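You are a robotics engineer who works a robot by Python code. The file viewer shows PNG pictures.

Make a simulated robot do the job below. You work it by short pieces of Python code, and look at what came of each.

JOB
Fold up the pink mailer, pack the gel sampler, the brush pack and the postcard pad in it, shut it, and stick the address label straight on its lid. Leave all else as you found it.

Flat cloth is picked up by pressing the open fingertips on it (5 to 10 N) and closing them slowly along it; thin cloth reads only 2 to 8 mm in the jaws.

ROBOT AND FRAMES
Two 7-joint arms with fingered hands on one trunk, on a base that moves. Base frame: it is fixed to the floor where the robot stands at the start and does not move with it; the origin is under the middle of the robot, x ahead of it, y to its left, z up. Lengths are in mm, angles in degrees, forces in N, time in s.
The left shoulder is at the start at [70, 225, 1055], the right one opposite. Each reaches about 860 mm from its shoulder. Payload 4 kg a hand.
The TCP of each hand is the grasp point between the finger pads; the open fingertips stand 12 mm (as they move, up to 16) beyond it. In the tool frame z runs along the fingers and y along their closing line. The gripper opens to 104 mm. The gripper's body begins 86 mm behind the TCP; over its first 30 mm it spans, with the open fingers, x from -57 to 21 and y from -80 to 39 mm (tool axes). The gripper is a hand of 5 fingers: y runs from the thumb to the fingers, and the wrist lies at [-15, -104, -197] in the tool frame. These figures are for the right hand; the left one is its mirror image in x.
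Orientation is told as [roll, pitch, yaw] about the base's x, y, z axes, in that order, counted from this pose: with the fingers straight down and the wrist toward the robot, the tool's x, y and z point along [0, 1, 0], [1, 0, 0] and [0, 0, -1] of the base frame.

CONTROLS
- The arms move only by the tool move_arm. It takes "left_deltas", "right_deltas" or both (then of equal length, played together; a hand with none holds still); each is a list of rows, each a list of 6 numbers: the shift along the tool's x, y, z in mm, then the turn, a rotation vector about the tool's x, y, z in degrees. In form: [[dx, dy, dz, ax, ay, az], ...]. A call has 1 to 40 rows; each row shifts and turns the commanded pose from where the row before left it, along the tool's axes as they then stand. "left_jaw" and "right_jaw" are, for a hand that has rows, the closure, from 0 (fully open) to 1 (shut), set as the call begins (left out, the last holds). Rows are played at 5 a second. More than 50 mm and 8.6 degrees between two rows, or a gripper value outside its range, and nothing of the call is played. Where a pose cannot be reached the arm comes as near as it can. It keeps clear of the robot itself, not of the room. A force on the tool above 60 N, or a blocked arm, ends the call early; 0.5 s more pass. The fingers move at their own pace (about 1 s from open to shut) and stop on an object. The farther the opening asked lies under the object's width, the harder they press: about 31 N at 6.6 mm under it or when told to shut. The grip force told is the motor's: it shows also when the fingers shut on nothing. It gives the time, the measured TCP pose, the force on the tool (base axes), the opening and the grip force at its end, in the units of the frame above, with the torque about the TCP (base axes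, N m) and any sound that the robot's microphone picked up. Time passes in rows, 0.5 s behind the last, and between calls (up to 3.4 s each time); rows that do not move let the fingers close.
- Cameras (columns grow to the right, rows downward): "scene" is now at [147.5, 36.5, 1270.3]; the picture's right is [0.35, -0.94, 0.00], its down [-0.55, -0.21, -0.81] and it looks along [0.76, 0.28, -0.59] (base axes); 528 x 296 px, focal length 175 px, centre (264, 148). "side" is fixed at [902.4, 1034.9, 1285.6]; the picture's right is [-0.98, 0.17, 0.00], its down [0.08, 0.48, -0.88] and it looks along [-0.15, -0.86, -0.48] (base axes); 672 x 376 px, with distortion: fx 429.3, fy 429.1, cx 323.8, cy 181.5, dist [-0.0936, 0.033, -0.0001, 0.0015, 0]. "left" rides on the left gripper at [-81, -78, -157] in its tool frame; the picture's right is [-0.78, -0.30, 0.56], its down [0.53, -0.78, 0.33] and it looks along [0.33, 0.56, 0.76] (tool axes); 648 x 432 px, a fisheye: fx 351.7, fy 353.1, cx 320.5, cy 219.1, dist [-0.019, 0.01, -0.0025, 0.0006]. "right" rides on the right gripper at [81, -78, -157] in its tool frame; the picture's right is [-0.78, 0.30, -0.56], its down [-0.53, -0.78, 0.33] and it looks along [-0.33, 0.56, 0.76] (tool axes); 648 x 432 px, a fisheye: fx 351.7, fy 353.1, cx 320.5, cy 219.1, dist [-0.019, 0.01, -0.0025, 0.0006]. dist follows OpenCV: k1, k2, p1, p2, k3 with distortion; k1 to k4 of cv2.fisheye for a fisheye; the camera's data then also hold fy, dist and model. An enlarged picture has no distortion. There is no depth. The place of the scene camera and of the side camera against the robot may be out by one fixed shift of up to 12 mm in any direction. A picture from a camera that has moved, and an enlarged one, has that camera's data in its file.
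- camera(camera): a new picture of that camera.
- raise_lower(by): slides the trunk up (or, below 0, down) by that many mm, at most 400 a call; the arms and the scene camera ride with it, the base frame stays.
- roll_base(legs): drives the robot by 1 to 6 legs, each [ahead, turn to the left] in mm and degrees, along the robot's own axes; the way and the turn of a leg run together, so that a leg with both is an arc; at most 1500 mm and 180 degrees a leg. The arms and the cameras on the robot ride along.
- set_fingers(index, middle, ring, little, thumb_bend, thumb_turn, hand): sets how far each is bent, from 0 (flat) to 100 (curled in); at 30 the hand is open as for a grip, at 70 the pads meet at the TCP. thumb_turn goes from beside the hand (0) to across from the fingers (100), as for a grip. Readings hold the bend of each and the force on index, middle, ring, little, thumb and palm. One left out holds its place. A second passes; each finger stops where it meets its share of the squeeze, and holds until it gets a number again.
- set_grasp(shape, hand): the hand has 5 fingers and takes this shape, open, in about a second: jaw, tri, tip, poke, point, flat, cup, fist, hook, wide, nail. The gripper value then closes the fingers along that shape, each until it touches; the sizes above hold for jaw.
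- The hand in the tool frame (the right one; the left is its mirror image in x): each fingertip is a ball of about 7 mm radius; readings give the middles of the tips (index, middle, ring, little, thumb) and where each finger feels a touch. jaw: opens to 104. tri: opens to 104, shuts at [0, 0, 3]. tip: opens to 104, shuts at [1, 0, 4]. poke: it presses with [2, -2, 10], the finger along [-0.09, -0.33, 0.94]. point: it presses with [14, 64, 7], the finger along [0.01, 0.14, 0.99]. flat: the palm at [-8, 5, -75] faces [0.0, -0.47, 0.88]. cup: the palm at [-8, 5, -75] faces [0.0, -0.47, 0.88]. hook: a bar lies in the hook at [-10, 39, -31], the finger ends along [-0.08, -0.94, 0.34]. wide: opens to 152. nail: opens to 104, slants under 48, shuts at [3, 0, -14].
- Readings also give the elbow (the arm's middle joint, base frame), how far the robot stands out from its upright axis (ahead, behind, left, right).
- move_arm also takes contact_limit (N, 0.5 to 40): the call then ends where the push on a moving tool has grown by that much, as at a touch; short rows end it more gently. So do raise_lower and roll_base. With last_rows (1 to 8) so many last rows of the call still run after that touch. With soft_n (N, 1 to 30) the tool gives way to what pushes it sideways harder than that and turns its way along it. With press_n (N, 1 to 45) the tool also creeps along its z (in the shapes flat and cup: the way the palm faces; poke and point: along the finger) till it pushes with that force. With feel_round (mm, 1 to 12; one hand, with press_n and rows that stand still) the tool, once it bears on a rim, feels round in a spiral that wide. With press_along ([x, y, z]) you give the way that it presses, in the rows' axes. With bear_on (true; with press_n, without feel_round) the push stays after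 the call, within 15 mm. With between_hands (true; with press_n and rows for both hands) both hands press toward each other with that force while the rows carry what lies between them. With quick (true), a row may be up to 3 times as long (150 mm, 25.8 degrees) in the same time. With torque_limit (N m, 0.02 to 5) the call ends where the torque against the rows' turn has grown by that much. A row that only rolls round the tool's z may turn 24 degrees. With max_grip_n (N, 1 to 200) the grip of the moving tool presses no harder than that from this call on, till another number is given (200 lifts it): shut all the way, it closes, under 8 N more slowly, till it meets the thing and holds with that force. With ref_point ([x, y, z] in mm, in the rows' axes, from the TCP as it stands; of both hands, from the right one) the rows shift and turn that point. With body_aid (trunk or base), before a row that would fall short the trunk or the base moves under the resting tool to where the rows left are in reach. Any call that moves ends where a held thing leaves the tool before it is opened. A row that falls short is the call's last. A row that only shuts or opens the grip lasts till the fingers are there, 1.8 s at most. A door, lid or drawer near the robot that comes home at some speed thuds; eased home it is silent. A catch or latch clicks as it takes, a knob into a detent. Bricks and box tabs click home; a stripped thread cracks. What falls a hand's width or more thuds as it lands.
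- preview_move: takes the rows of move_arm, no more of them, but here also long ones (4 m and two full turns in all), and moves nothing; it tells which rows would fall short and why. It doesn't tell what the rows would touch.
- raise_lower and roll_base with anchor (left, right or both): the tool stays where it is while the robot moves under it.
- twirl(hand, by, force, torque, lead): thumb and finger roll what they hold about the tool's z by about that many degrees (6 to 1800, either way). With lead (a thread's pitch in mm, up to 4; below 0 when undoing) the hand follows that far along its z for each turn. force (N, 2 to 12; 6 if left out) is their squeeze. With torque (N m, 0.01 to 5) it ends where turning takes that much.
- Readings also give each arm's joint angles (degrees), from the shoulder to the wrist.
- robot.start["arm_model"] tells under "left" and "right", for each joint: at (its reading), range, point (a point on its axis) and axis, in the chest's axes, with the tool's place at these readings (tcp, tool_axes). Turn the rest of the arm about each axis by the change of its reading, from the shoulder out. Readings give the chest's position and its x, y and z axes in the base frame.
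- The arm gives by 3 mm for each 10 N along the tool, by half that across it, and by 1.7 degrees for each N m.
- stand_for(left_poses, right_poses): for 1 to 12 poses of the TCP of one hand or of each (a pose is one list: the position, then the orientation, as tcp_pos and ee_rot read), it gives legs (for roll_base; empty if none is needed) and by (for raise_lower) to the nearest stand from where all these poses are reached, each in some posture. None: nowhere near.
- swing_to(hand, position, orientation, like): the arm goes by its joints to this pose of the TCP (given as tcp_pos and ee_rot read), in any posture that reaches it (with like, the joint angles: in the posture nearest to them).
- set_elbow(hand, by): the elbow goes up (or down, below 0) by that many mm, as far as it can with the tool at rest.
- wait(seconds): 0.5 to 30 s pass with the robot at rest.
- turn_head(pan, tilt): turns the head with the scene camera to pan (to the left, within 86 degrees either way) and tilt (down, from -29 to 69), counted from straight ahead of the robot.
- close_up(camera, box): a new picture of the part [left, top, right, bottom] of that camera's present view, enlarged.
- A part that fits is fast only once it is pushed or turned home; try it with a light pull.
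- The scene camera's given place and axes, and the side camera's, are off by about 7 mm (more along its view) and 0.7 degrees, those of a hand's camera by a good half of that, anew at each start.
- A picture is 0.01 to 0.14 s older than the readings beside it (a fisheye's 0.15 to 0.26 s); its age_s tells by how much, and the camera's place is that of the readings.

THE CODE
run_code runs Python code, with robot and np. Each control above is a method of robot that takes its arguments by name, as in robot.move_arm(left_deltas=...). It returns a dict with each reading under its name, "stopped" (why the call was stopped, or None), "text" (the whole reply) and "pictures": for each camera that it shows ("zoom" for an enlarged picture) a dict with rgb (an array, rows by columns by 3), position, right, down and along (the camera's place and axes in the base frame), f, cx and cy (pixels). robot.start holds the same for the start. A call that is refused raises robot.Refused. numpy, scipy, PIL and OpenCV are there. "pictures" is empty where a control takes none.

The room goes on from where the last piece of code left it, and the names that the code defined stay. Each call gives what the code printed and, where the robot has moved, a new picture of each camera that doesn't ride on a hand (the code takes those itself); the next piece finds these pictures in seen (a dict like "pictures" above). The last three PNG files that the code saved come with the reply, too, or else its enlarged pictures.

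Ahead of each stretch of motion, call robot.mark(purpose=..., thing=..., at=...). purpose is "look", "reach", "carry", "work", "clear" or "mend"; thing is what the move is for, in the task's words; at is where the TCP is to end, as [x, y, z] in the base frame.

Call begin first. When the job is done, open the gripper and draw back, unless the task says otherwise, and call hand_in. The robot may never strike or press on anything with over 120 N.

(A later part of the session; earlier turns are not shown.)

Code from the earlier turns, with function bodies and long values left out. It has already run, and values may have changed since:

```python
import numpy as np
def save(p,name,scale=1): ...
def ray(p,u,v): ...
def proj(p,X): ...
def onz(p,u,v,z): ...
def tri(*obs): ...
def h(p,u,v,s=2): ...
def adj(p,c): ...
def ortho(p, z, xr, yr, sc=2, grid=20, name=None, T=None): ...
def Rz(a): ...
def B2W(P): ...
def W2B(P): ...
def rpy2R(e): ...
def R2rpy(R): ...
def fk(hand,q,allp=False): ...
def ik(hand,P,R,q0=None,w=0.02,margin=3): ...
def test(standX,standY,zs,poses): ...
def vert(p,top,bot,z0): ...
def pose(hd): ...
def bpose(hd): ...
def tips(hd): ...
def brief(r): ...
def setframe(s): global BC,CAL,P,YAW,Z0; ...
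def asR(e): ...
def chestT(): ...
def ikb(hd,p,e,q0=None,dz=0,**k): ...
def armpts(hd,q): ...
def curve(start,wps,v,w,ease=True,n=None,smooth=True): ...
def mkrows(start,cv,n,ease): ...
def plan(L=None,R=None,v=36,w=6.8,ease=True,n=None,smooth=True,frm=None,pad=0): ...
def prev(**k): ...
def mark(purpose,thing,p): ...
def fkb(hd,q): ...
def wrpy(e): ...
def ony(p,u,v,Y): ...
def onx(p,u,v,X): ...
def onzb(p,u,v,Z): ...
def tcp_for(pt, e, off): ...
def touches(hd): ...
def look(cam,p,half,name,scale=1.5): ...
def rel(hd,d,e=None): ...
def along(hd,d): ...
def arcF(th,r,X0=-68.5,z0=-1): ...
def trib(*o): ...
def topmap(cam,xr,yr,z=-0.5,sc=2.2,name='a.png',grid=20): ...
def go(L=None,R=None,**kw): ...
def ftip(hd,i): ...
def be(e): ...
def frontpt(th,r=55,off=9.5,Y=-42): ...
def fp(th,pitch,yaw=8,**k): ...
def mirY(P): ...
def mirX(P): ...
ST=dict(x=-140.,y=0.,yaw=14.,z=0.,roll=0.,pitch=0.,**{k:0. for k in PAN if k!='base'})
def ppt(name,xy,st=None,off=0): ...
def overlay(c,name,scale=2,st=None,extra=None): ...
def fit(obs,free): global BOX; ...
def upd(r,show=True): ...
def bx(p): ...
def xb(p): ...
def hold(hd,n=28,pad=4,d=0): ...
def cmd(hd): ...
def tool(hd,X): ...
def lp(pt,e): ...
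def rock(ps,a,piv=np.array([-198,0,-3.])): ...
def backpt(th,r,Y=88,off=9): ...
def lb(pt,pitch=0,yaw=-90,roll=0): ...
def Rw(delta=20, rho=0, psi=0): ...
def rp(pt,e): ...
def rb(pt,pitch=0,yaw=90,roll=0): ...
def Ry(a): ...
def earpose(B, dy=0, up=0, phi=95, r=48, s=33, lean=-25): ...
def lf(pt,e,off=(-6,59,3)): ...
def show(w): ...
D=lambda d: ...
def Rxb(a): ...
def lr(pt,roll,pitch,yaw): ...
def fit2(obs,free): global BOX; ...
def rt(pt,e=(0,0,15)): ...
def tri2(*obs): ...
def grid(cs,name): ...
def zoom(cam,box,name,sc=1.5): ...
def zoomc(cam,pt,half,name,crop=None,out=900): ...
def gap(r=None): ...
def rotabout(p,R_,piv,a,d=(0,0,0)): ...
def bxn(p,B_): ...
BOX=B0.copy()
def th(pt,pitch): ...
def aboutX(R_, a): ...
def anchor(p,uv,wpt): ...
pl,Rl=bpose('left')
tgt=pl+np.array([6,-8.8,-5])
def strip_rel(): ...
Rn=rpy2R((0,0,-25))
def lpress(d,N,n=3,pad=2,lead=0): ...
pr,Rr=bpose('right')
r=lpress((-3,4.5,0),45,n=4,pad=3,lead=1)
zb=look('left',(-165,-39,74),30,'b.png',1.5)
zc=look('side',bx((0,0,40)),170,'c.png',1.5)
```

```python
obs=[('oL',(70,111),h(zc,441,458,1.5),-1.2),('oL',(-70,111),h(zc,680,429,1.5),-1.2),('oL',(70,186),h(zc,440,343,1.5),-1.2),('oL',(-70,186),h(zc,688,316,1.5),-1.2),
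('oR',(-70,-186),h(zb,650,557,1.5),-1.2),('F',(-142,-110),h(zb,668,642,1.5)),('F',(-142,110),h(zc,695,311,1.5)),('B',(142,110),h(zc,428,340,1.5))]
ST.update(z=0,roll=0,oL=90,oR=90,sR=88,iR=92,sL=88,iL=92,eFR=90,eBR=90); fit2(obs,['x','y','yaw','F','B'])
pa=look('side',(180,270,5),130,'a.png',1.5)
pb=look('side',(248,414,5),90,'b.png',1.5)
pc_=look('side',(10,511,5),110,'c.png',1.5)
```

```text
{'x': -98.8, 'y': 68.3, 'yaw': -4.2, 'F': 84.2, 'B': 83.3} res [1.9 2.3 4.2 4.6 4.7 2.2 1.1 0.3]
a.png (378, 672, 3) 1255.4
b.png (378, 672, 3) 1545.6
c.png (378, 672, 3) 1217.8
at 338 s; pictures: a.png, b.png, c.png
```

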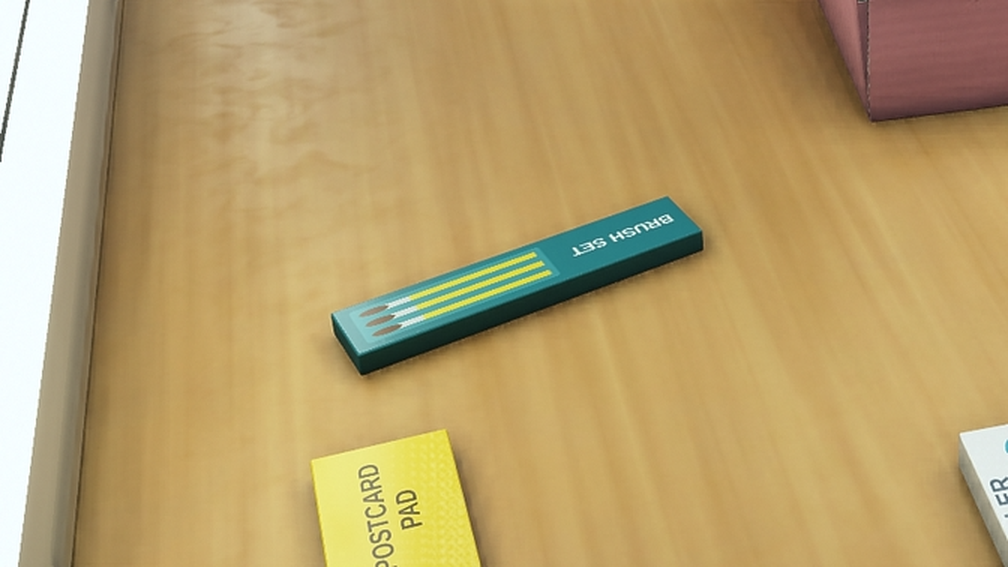

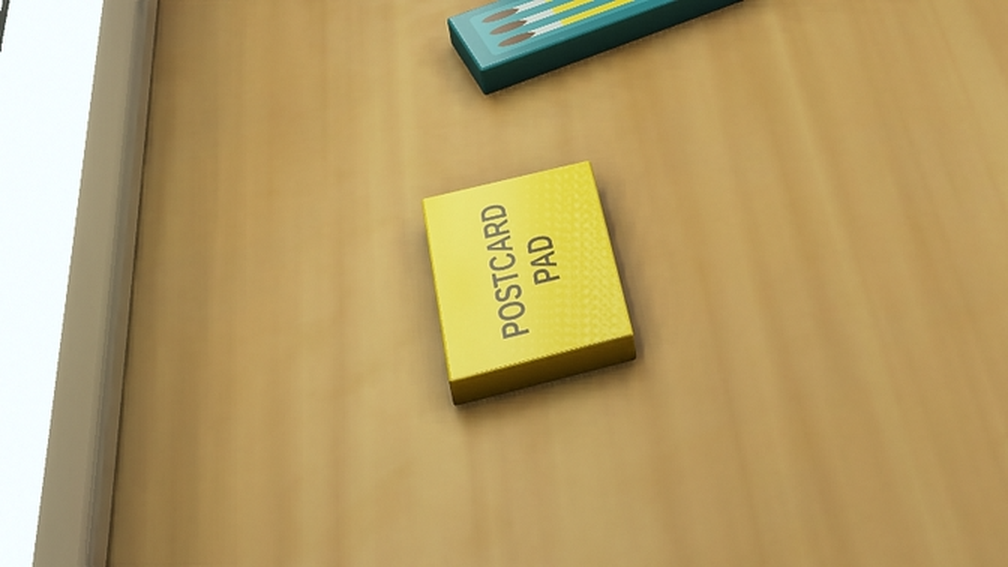

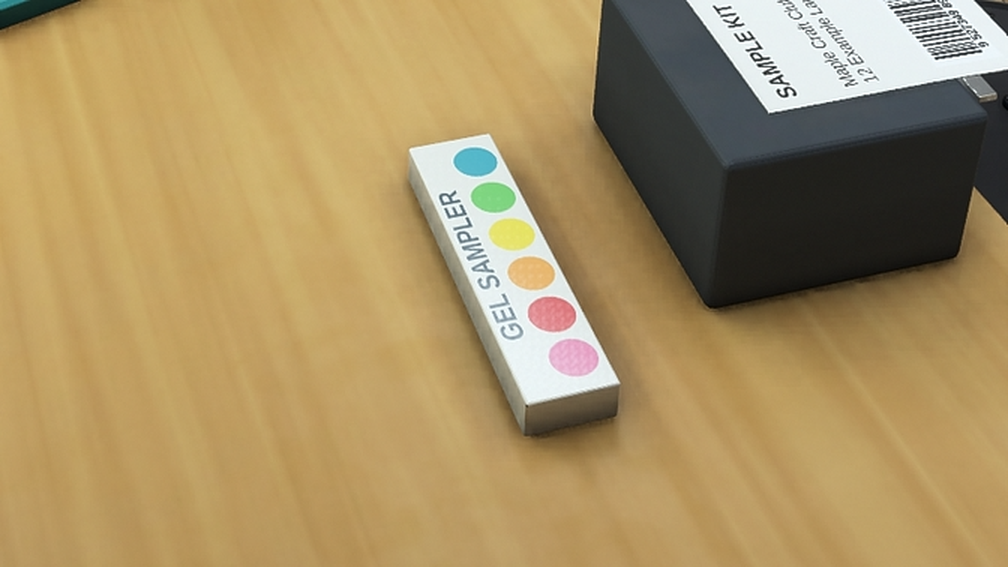

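```python
def hgt(p,top,bot):
    b=onzb(*h(p,*bot,1.5),-3)
    zs=np.arange(0,110,0.25); d=[np.linalg.norm(onzb(*h(p,*top,1.5),z)[:2]-b[:2]) for z in zs]
    return zs[int(np.argmin(d))], b
for nm,p,tb,cs in [('brush',pa,((358,353),(362,376)),[(332,314),(358,353),(703,232),(666,196)]),
                   ('pad',pb,((449,381),(455,406)),[(423,199),(449,381),(632,335),(589,162)]),
                   ('gel',pc_,((527,404),(526,435)),[(410,149),(527,404),(619,383),(488,135)])]:
    z,b=hgt(p,*tb); C=np.array([onzb(*h(p,*c,1.5),z) for c in cs]); 
    e1=C[1]-C[0]+C[2]-C[3]; e2=C[3]-C[0]+C[2]-C[1]
    print(nm,'top',z,'centre',C.mean(0).round(1),'e1',(np.linalg.norm(e1)/2).round(1),np.degrees(np.arctan2(e1[1],e1[0])).round(1),'e2',(np.linalg.norm(e2)/2).round(1),np.degrees(np.arctan2(e2[1],e2[0])).round(1)); print(C.round(0))
z,b=hgt(pc_,(727,165),(710,308)); print('disp',z,b,onzb(*h(pc_,594,120,1.5),-3),onzb(*h(pc_,959,256,1.5),-3))
pd=look('side',(-130,470,60),110,'a.png',1.5)
pe=look('scene',(-130,470,60),130,'b.png',1.5)
pf=look('scene',(120,380,5),220,'c.png',1.5)
```

```text
brush top 9.5 centre [175.7 271.9   9.5] e1 34.7 106.7 e2 167.2 -164.1
[[261. 279.   9.]
 [251. 311.   9.]
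 [ 90. 267.   9.]
 [101. 232.   9.]]
pad top 7.5 centre [244.9 412.4   7.5] e1 83.7 92.9 e2 53.9 -177.4
[[274. 372.   7.]
 [270. 456.   7.]
 [216. 453.   7.]
 [220. 370.   7.]]
gel top 12.75 centre [  7.3 509.5  12.7] e1 138.1 88.2 e2 34.5 178.0
[[ 22. 440.  13.]
 [ 27. 578.  13.]
 [ -8. 579.  13.]
 [-12. 441.  13.]]
disp 68.5 [-64.1  542.94  -3.  ] [-67.04 428.84  -3.  ] [-171.2   547.19   -3.  ]
a.png (378, 672, 3) 1299.9
b.png (296, 528, 3) 863.8
c.png (296, 528, 3) 608.7
at 338 s; pictures: a.png, b.png, c.png
```

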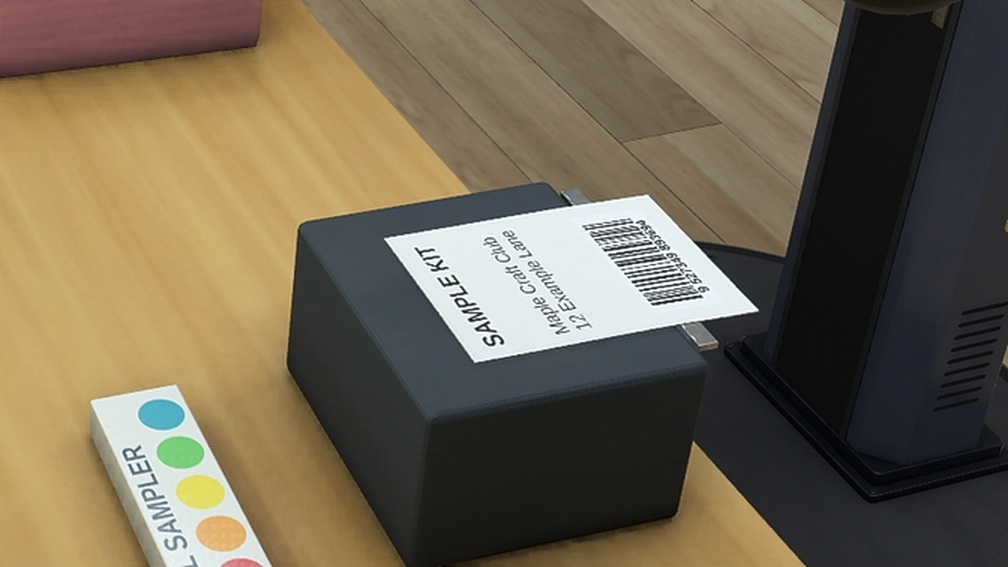

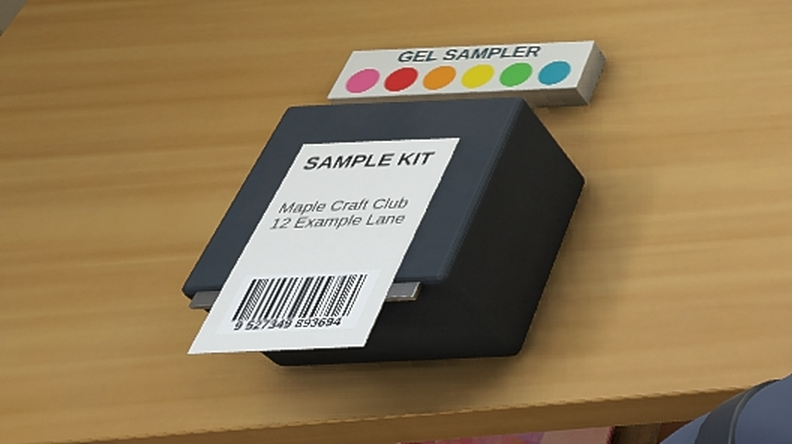

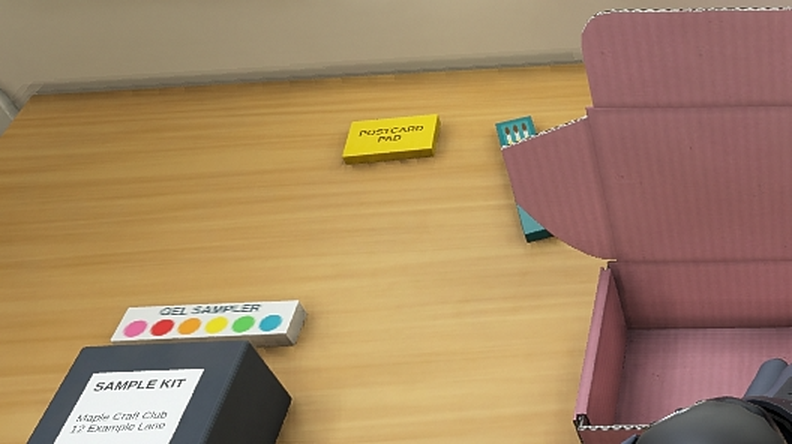

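```python
NB=np.array([-50.,66.,0.])
def tuckpt(phi,th,t,B_=83.3,Y=30):
    H=np.array([69+73.5*np.cos(np.radians(B_)),-1.2+73.5*np.sin(np.radians(B_))])
    u=lambda a:np.array([-np.sin(np.radians(a)),np.cos(np.radians(a))])
    p=H+133.5*u(phi)+t*u(phi+th); return np.array([p[0],Y,p[1]])
path=[(bxn(tuckpt(-6.7,0,95),NB),(0,-12,0)),(bxn(tuckpt(-6.7,0,45),NB),(0,-12,0))]
for phi,th_,p in [(-3,20,-32),(-6,45,-54),(-12,72,-74),(-16,98,-94)]:
    path.append((bxn(tuckpt(phi,th_,45),NB),(0,p,0)))
q=None
for t in path:
    q,e1,e2=ikb('left',t[0],t[1],q0=q); print(t[0].round(0),np.round(q),round(e1,2))
pl,Rl=bpose('left')
prev(L=[(pl+np.array([0,0,60]),Rl),(np.array([-110,50,250.]),(0,-10,-10))]+path,n=40)
```

```text
[ 54.  96. 299.] [ 71.   7. -45.  79.  20. -91.  42.] 0.01
[ 48.  96. 249.] [ 65.   8. -47.  82.  18. -88.  45.] 0.0
[ 21.  96. 248.] [ 56.  15. -53. 101.  -2. -81.  55.] 0.0
[ 13.  96. 240.] [ 47.  19. -61. 105. -32. -70.  71.] 0.0
[ 16.  96. 225.] [ 45.  21. -71.  95. -63. -67.  96.] 0.0
[ 20.  96. 206.] [ 47.  16. -81.  74. -87. -79. 121.] 0.01
40 rows: every row is in reach
left fingertips at the last pose, as now bent (base frame): [[819.0, 102.0, 995.0], [760.0, 125.0, 919.0], [752.0, 139.0, 918.0], [746.0, 150.0, 920.0], [796.0, 99.0, 954.0]]
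at 338 s; pictures: scene, side
```

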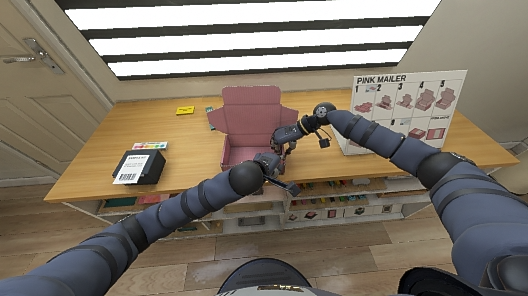

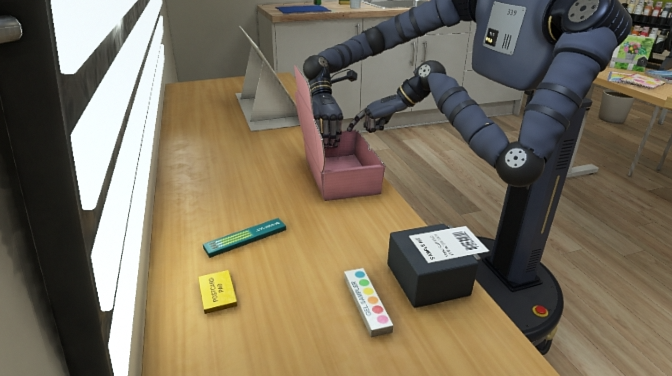

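```python
pc,Rc=cmd('left'); Rn=rpy2R((0,0,-25))
mark('clear','mailer right roll-over strip',pc+np.array([6,-12,45]))
r=go(L=[(pc+np.array([6,-12,22]),Rn),(pc+np.array([6,-10,48]),Rn)],frm={'left':(pc,Rn)},n=3,max_grip_n=200)
pr,Rr=bpose('right')
a=NB[2]-BOX[2]
R2=(bxn(xb(pr),NB)+np.array([0,0,0.5]),Rz(a)@Rr)
hov=(bxn(tuckpt(-6.7,0,97),NB),(0,-12,0))
mark('reach','mailer tuck flap',hov[0])
r=go(L=[(np.array([-175,28,185.]),(0,-5,-18)),(np.array([-65,75,290.]),(0,-12,-6)),hov],R=[R2],n=13,max_grip_n=200)
r=robot.set_grasp(shape='jaw',hand='left'); upd(r)
za=look('right',bxn((-20,-60,40),NB),130,'a.png',1.5)
zb=look('left',bxn((70,0,170),NB),160,'b.png',1.5)
zc=look('side',bxn((40,0,130),NB),200,'c.png',1.5)
```

```text
t 339.2 stopped: None {}
  L [-210.3    5.5   81.3] [ -0.   -0.2 -24.8] F [0.1 1.  3. ] w 96.0 ff [3.5, 0.1, 0.1, 0.0, 0.1, 0.0] q [ 38  11 -63 117  14 -95  47]
  R [-108.9  -28.    42. ] [-0.1 -9.6 88.7] F [-0.9  1.2  0.6] w 4.7 ff [4.0, 1.7, 0.0, 0.0, 5.1, 0.0] q [ 55  39 -66  84 103 -59 -61]
  >> ["left joints allow a turn about the tool's z of: [230.0, -30.0]"]
t 342.3 stopped: None {}
  L [ 54.2  95.6 297.9] [  0.4 -11.3  -0.4] F [-0.  -0.1  0.3] w 96.0 ff [0.1, 0.0, 0.1, 0.1, 0.0, 0.0] q [ 75   9 -51  79  26 -90  46]
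  R [-51.8 -32.   40. ] [-0.1 -9.4 93.1] F [ 0.1 -0.5  0.1] w 0.0 ff [16.9, 10.8, 0.1, 0.0, 27.7, 0.0] q [ 59  29 -64  64 106 -69 -74]
  >> ["left joints allow a turn about the tool's z of: [100.0, -80.0]", "right joints allow a turn about the tool's z of: [250.0, -60.0]"]
t 343.2 stopped: None {}
  L [ 54.2  95.5 297.5] [  0.4 -11.4  -0.4] F [ 0.  -0.5  0.5] w 92.2 ff [0.0, 0.1, 0.0, 0.0, 0.0, 0.0] q [ 75   9 -51  79  25 -90  46]
  R [-52.  -31.8  40. ] [-0.1 -9.4 93. ] F [0.7 0.2 0.6] w 0.0 ff [18.4, 10.3, 0.1, 0.1, 28.7, 0.0] q [ 59  29 -64  64 106 -69 -74]
a.png (648, 648, 3) 366.9
b.png (648, 648, 3) 269.8
c.png (378, 672, 3) 951.0
at 343 s; pictures: scene, side, a.png, b.png, c.png
```

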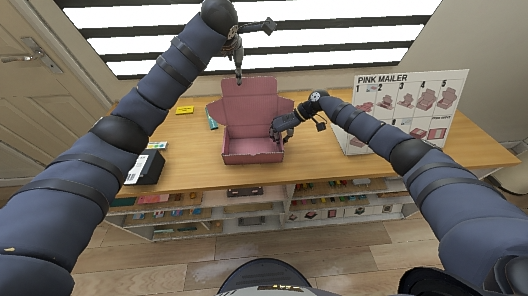

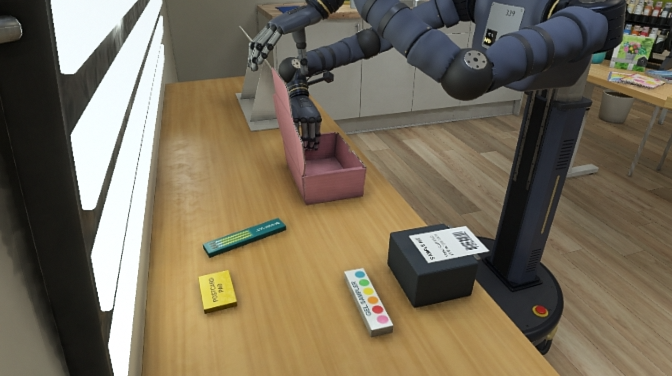

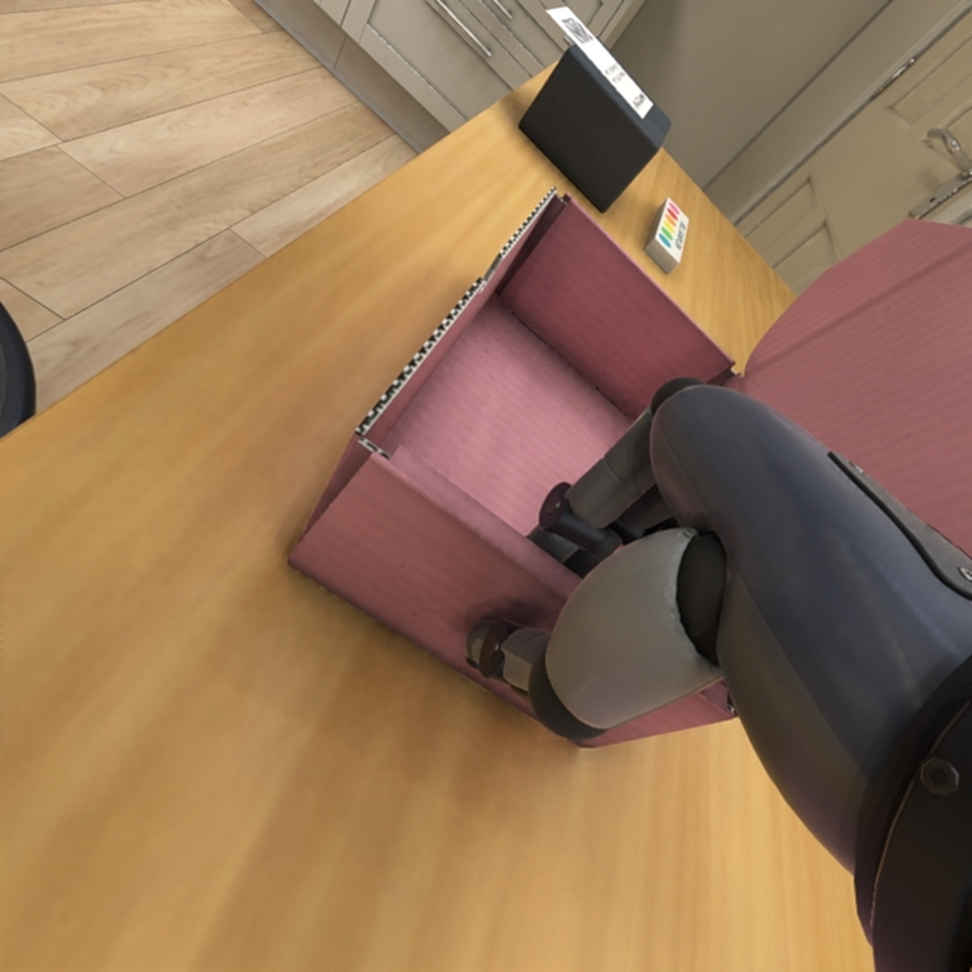

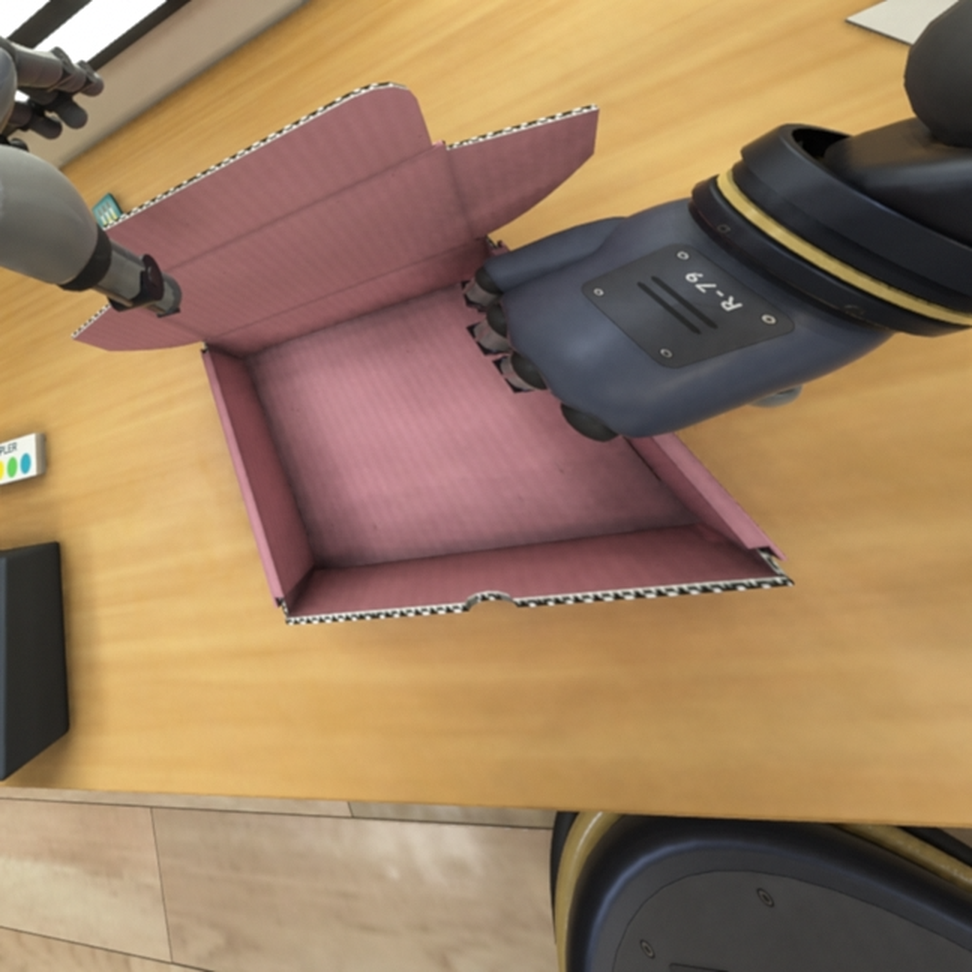

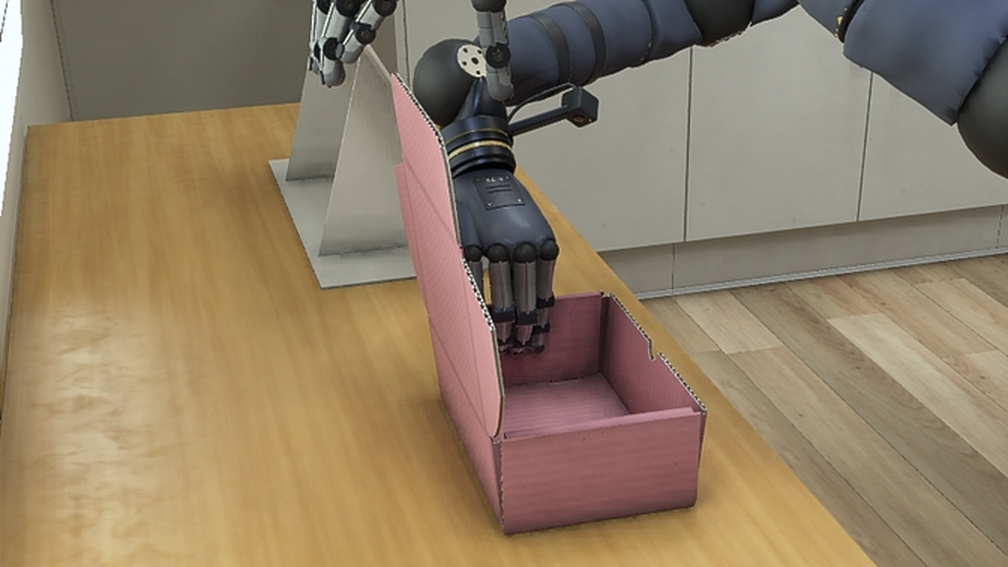

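```python
ST.update(x=NB[0],y=NB[1],yaw=NB[2],lid=0,tuck=0,dL=0,dR=0)
obs=[('F',(-142,110),h(zb,287,622,1.5)),('F',(-142,-110),h(zb,792,582,1.5)),('lid',(276,-102),h(zb,442,143,1.5)),('dR',(246,-165),h(zb,597,107,1.5)),('B',(142,110),h(zb,204,347,1.5)),('dL',(246,165),h(zb,74,336,1.5)),
('oL',(70,111),h(zc,506,533,1.5),-1.2),('oL',(-70,111),h(zc,695,504,1.5),-1.2),('F',(-142,110),h(zc,704,410,1.5)),('F',(-142,-110),h(zc,608,294,1.5)),('lid',(276,102),h(zc,460,246,1.5)),('dL',(246,165),h(zc,491,312,1.5)),
('oR',(-70,-111),h(za,290,561,1.5),-1.2),('oR',(70,-111),h(za,583,746,1.5),-1.2),('F',(-142,-110),h(za,358,433,1.5)),('F',(-142,110),h(za,554,189,1.5))]
fit2(obs,['x','y','yaw','F','B','lid','dL','dR'])
print(ppt('tuck',(344,30)),ppt('lid',(276,30)),ppt('lid',(142.5,30)), bx(tuckpt(-(90-ST['B'])+ST['lid'],0,68,ST['B'])))
```

```text
{'x': -47.1, 'y': 68.2, 'yaw': -1.4, 'F': 85.6, 'B': 84.0, 'lid': -0.8, 'dL': 1.8, 'dR': -2.1} res [ 2.6  2.9  1.5  0.3  0.1  3.3  2.4  1.9  0.8  2.9  1.6 10.5  1.   1.7
  2.9  3.5]
[ 53.06  95.78 271.61] [ 45.    95.97 204.09] [29.16 96.36 71.53] [ 54.25  95.75 271.97]
at 343 s; pictures: none, as the robot has not moved
```

```python
Bw=ST['B']; t_=42
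g=(bx(tuckpt(-6.8,0,t_,Bw)),be((0,-12,0)))
r=go(L=[g],n=4,left_jaw=0.55)
path=[]
for phi,th_,p in [(-3,18,-30),(-5,45,-54),(-11,72,-75),(-16,100,-95)]:
    path.append((bx(tuckpt(phi,th_,t_,Bw))+np.array([0,0,-1.5]),be((0,p,0))))
mark('work','mailer tuck flap',path[-1][0])
pl_=plan(L=path,n=14); print(type(pl_), pl_.keys() if isinstance(pl_,dict) else None)
def go0(z=1,**kw):
    mk={k:kw.pop(k) for k in list(kw) if k in ('L','R','v','w','n','pad','frm','ease','smooth')}
    rows=plan(**mk)
    rows={k:[[0]*6]*z+v for k,v in rows.items()}
    r=robot.move_arm(**rows,**kw); upd(r); return r
r=go0(z=2,L=path,n=14,left_jaw=1.0)
print(r.get('left_touch'),r['left_fingertips'])
zb=look('left',bx((60,0,190)),120,'b.png',1.5)
zc=look('side',bx((40,0,130)),200,'c.png',1.5)
```

```text
t 344.6 stopped: None {}
  L [ 52.2  94.5 247.7] [ -0.2 -11.8  -1.3] F [-0.3  0.2  0. ] w 48.0 ff [0.0, 0.0, 0.0, 0.0, 0.0, 0.0] q [ 69  12 -53  82  24 -85  48]
  R [-52.  -31.8  40. ] [ 0.  -9.4 93.3] F [ 0.2  0.7 -0.3] w 0.1 ff [18.1, 10.7, 0.0, 0.1, 28.4, 0.0] q [ 59  29 -64  64 106 -69 -74]
  >> ["left joints allow a turn about the tool's z of: [110.0, -80.0]"]
<class 'dict'> dict_keys(['left_deltas'])
t 350.2 stopped: None {}
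  L [ 22.6  94.6 205.7] [ 174.6  -84.5 -176.2] F [-1.3 -1.9  3.4] w 0.0 ff [16.4, 5.8, 6.5, 3.6, 28.6, 0.0] q [ 45  15 -78  72 -92 -76 123]
  R [-52.7 -32.7  41.4] [-0.1 -9.3 93.3] F [ 1.5  0.2 -0.9] w 0.0 ff [19.2, 10.1, 0.0, 0.0, 29.0, 0.1] q [ 59  29 -64  63 106 -68 -74]
[[-6.3, -1.1, 3.0], [10.9, -1.1, 2.9], [27.9, -0.7, -0.2], [43.0, -0.4, -11.8], [0.2, -3.7, 2.8]] [[-5.8, 2.3, 3.5], [11.3, 2.7, 2.5], [27.9, 3.1, 1.0], [42.9, 4.2, -11.6], [-0.2, -8.9, 2.0]]
b.png (648, 648, 3) 286.2
c.png (378, 672, 3) 949.5
at 350 s; pictures: scene, side, b.png, c.png
```

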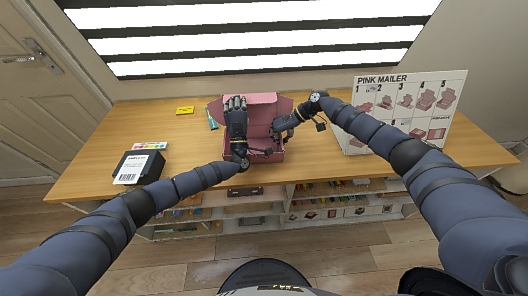

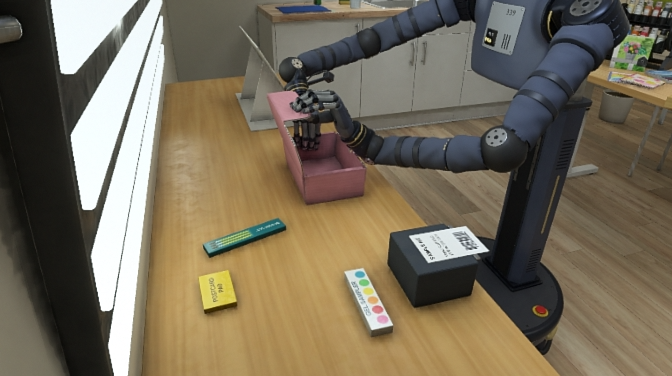

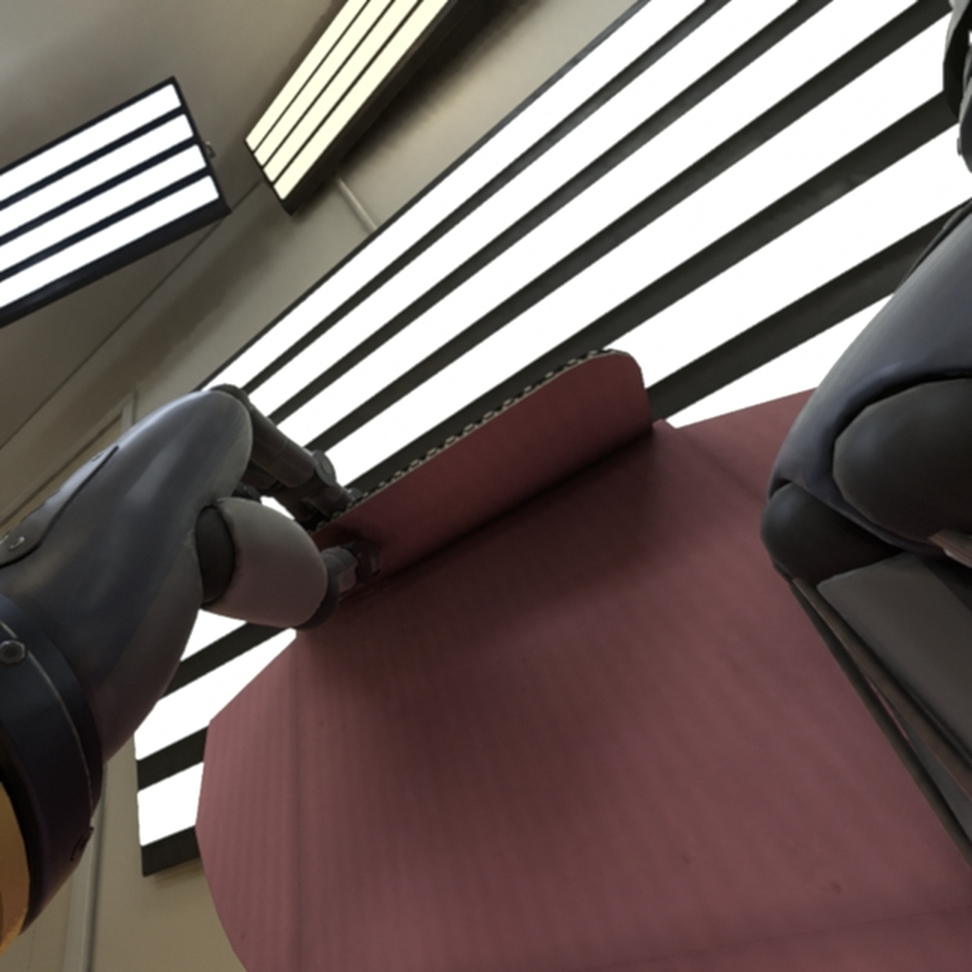

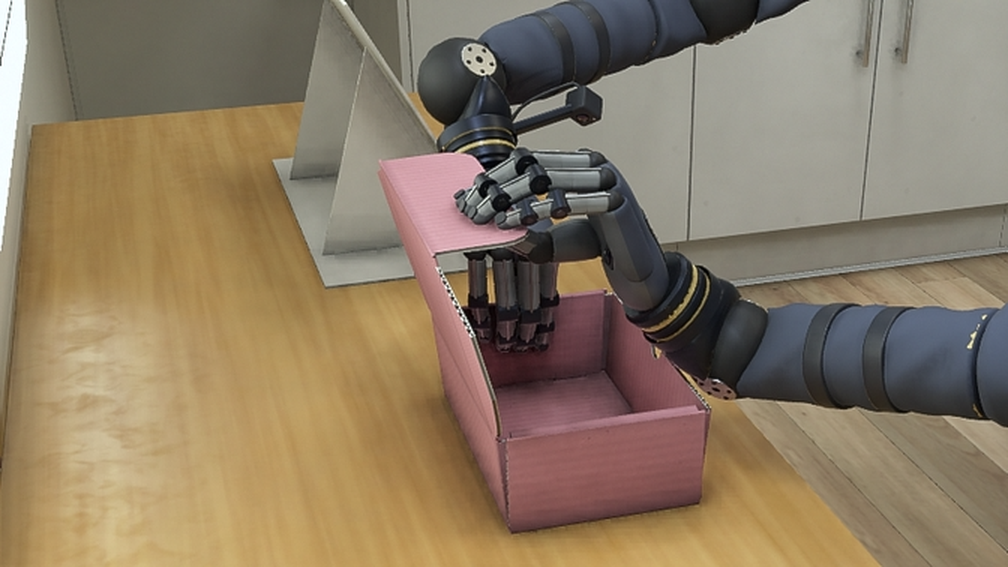

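```python
pl,Rl=bpose('left'); pr,Rr=bpose('right')
mark('clear','mailer tuck flap',np.array([-45,110,228.]))
r=go0(z=1,L=[(np.array([-45,110,228.]),(0,-82,0))],n=4,left_jaw=0.3)
hov=(np.array([7,507,70.]),(0,0,-1.8))
mark('reach','gel sampler',np.array([7,507,10.5]))
r=go(L=[(np.array([-75,250,215.]),(0,-45,0)),(np.array([-10,430,135.]),(0,-10,-2)),hov],R=[(pr+np.array([0,0,12]),Rr),(pr+np.array([-3,-3,70]),Rr),(pr+np.array([-45,-50,95]),Rr),(np.array([-175,-150,135.]),Rr)],n=17,left_jaw=0.42,right_jaw=0.55)
zb=look('left',(7,509,10),110,'a.png',1.5)
za=look('right',bx((20,0,100)),200,'b.png',1.5)
zc=look('side',bx((40,0,130)),200,'c.png',1.5)
```

```text
t 353.4 stopped: None {}
  L [-41.7 112.8 224.1] [ -2.5 -81.6   2.9] F [ 0.2 -0.5 -0.1] w 74.8 ff [0.1, 0.0, 0.0, 0.0, 0.1, 0.0] q [ 38  25 -73 103 -76 -72  98]
  R [-52.6 -32.2  41.4] [-0.  -9.7 93. ] F [-0.8  0.   0.1] w 0.0 ff [19.5, 10.0, 0.0, 0.0, 30.2, 0.0] q [ 59  29 -64  64 106 -68 -74]
t 357.3 stopped: None {}
  L [  8.5 506.7  70.4] [-0.3 -0.3 -1.9] F [ 0.1 -0.3 -0.3] w 61.3 ff [0.1, 0.1, 0.1, 0.0, 0.0, 0.1] q [ 58  59 -63  73  68 -47  12]
  R [-175.  -150.   134.2] [ 0.1 -9.  93. ] F [-0.4 -0.8 -0.2] w 66.9 ff [0.0, 0.0, 0.1, 0.0, 0.1, 0.0] q [ 53  61 -56 100 114 -71 -65]
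  >> ["left joints allow a turn about the tool's z of: [60.0, -120.0]", "right joints allow a turn about the tool's z of: [200.0, -130.0]"]
a.png (648, 648, 3) 555.1
b.png (648, 648, 3) 467.8
c.png (378, 672, 3) 949.5
at 357 s; pictures: scene, side, a.png, b.png, c.png
```

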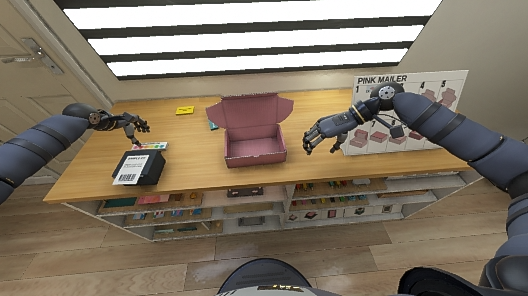

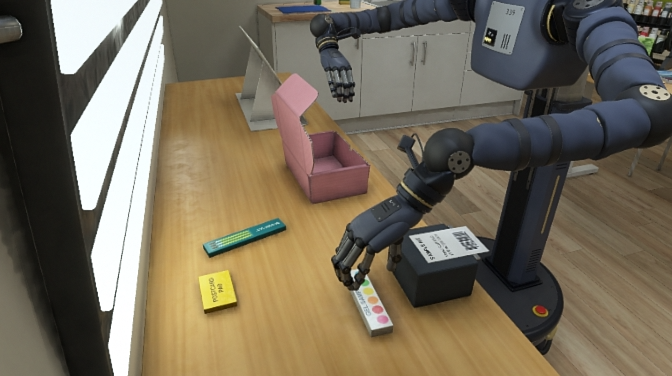

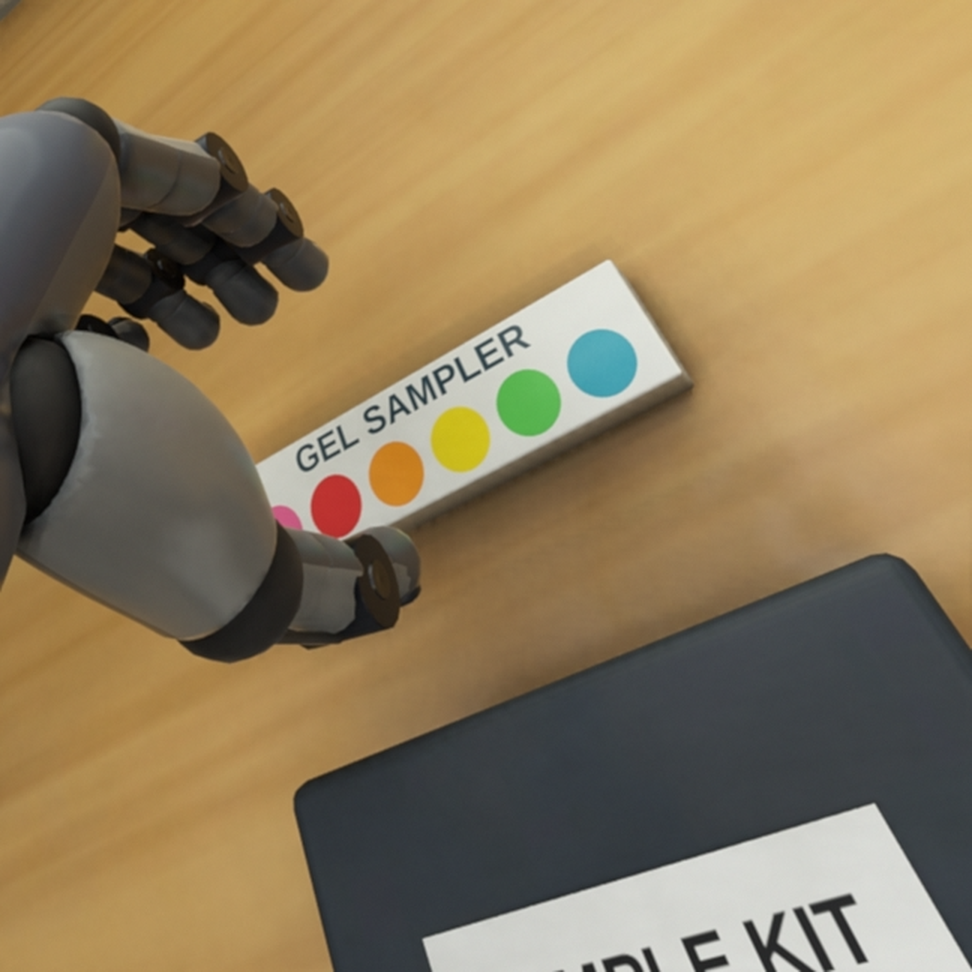

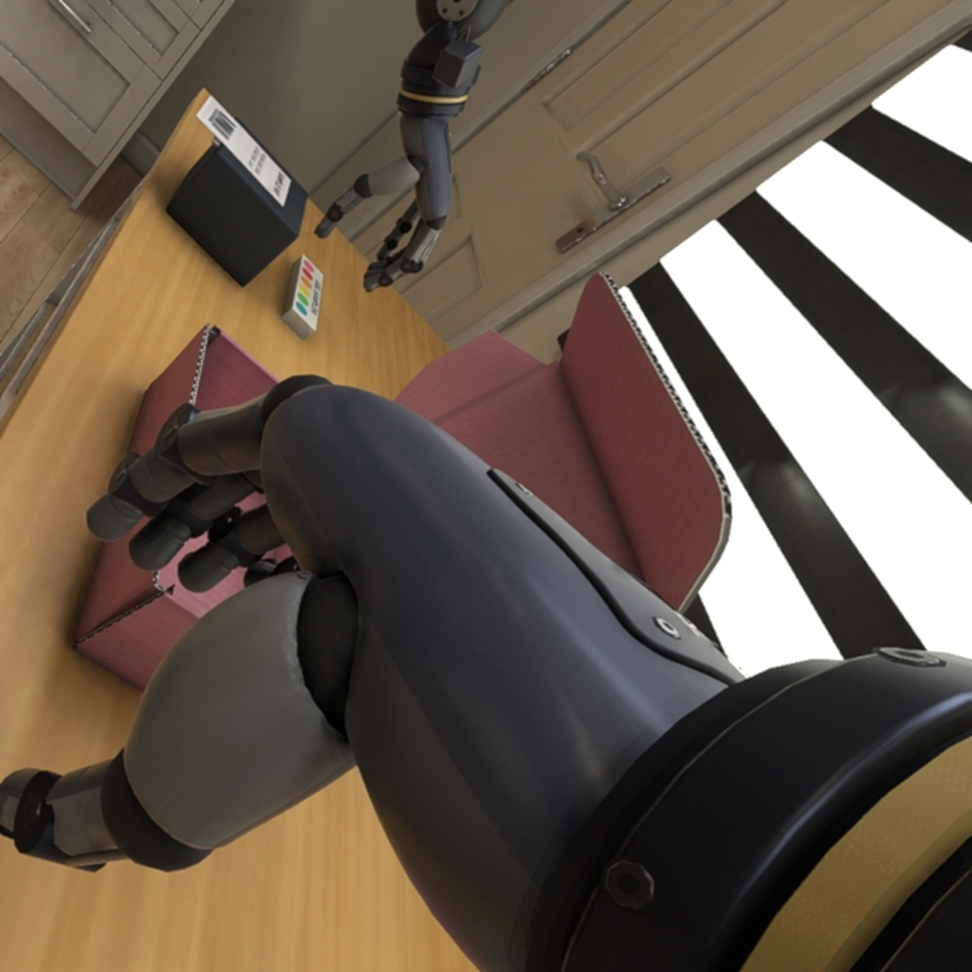

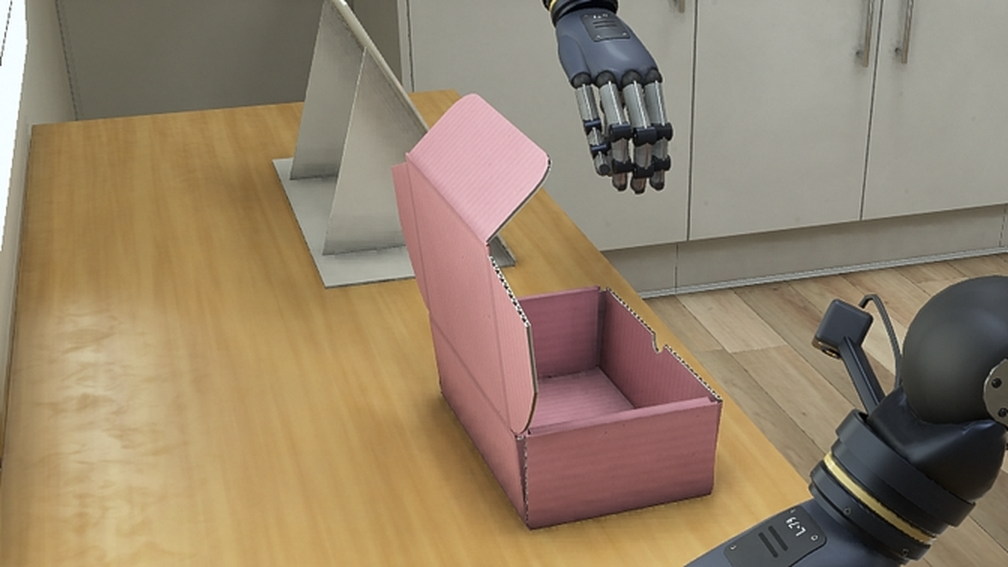

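```python
print('gel',onzb(*h(zb,609,260,1.5),12.8),onzb(*h(zb,686,372,1.5),12.8),onzb(*h(zb,256,464,1.5),12.8),onzb(*h(zb,400,522,1.5),12.8))
print('gel corner',tri2(h(zb,609,260,1.5),h(pc_,410,149,1.5)),tri2(h(zb,686,372,1.5),h(pc_,488,135,1.5)))
print('disp',onzb(*h(zb,296,795,1.5),69),onzb(*h(zb,890,555,1.5),69))
print('label rear',tri2(h(zb,423,938,1.5),h(pd,474,362,1.5)),tri2(h(zb,875,803,1.5),h(pd,385,237,1.5)))
zs=look('scene',bx((20,0,90)),170,'a.png',1.5)
ST.update(tuck=48)
obs=[('oL',(70,111),h(zc,529,528,1.5),-1.2),('oL',(-70,111),h(zc,713,492,1.5),-1.2),('F',(-142,110),h(zc,721,399,1.5)),('F',(-142,-110),h(zc,607,290,1.5)),('lid',(276,102),h(zc,487,244,1.5)),('lid',(276,-102),h(zc,405,154,1.5)),('B',(142,110),h(zc,519,436,1.5)),
('oR',(-70,-111),h(za,75,647,1.5),-1.2),('F',(-142,-110),h(za,158,590,1.5)),('F',(-142,110),h(za,208,326,1.5)),('lid',(276,102),h(za,556,362,1.5)),('dL',(246,165),h(za,492,331,1.5)),('tuck',(342,86),h(za,600,274,1.5))]
fit2(obs,['x','y','yaw','F','B','lid','tuck','dL'])
```

```text
gel [ 26.08 437.96  12.8 ] [ -9.16 438.03  12.8 ] [ 31.26 561.67  12.8 ] [ -6.62 523.1   12.8 ]
gel corner (array([ 23.81, 439.05,  13.77]), [2.0, 2.0]) (array([-10.77, 439.14,  12.24]), [2.0, 2.0])
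disp [-59.23 540.94  69.  ] [-63.17 426.24  69.  ]
label rear (array([-87.97, 523.54,  71.07]), [2.3, 2.3]) (array([-91.03, 448.04,  71.97]), [2.4, 2.4])
a.png (296, 528, 3) 592.0
{'x': -53.3, 'y': 64.2, 'yaw': 3.5, 'F': 84.3, 'B': 83.3, 'lid': 1.0, 'tuck': 56.2, 'dL': 3.6} res [1.3 1.7 2.1 3.7 1.4 1.1 0.6 1.8 2.6 2.7 4.7 1.  0.6]
at 357 s; pictures: a.png
```

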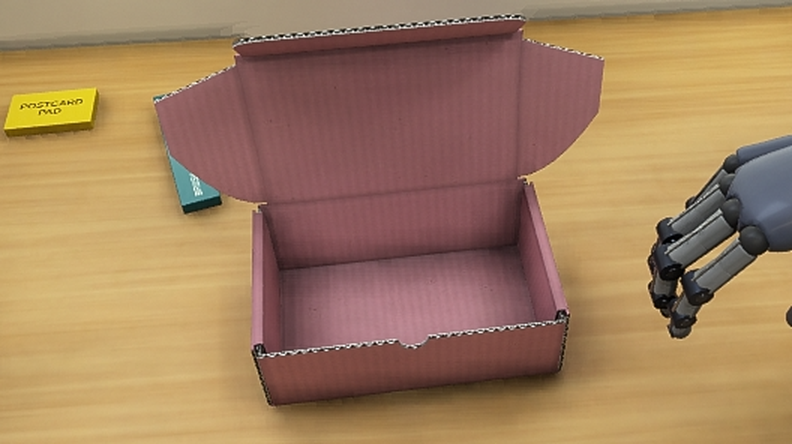

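```python
eg=(0,0,-1.9)
r=go(L=[(np.array([11.5,507,10.5]),eg)],n=4,left_jaw=0.47)
eb=be((0,0,0))
mark('carry','gel sampler',bx((3,-2.5,13)))
path=[(np.array([11.5,505,60.]),eg),(np.array([-5,470,108.]),(0,-6,-1)),(np.array([-58,290,118.]),(0,-12,2)),(bx((-4,30,112)),be((0,-8,0))),(bx((2,-2.5,75)),eb),(bx((3,-2.5,26)),eb)]
r=robot.move_arm(left_deltas=[[0]*6],left_jaw=1.0,max_grip_n=16); upd(r); print(r['left_fingertips'])
zb=look('left',(11,509,10),110,'a.png',1.5)
assert 28<r['left_width']<38
r=go(L=path,n=18); print(r['left_fingertips'],r.get('left_mean force'))
zb=look('left',bx((0,0,20)),130,'b.png',1.5)
zs=look('scene',bx((0,0,40)),150,'c.png',1.5)
```

```text
t 359.1 stopped: None {}
  L [ 10.8 506.3  11.7] [ 0.4  0.2 -2. ] F [-0.3  0.3  0.2] w 54.0 ff [0.0, 0.0, 0.0, 0.0, 0.0, 0.0] q [ 54  55 -64  66  67 -42  10]
  R [-174.9 -149.8  134.2] [ 0.1 -9.  93. ] F [-0.1 -0.2 -0.3] w 66.9 ff [0.1, 0.0, 0.0, 0.1, 0.1, 0.1] q [ 53  61 -56 100 114 -71 -65]
  >> ["left joints allow a turn about the tool's z of: [50.0, -110.0]"]
t 360.6 stopped: None {}
  L [ 10.9 506.5  11.8] [ 0.4  0.2 -2. ] F [0.2 0.3 0.1] w 27.8 ff [0.1, 0.0, 0.0, 0.0, 0.2, 0.0] q [ 54  55 -64  66  67 -42  10]
  R [-174.9 -149.9  134.2] [ 0.1 -9.  93. ] F [0.2 0.1 0.6] w 66.9 ff [0.0, 0.1, 0.0, 0.1, 0.0, 0.1] q [ 53  61 -56 100 114 -71 -65]
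[[-6.5, 21.6, 4.2], [10.6, 14.3, 3.7], [27.3, 15.0, -0.4], [41.9, 15.8, -12.4], [-0.9, -25.9, 3.0]]
a.png (648, 648, 3) 431.7
Traceback (most recent call last):
  File "code203", line 8, in <module>
    assert 28<r['left_width']<38
           ^^^^^^^^^^^^^^^^^^^^^
AssertionError
at 361 s; pictures: scene, side, a.png
```

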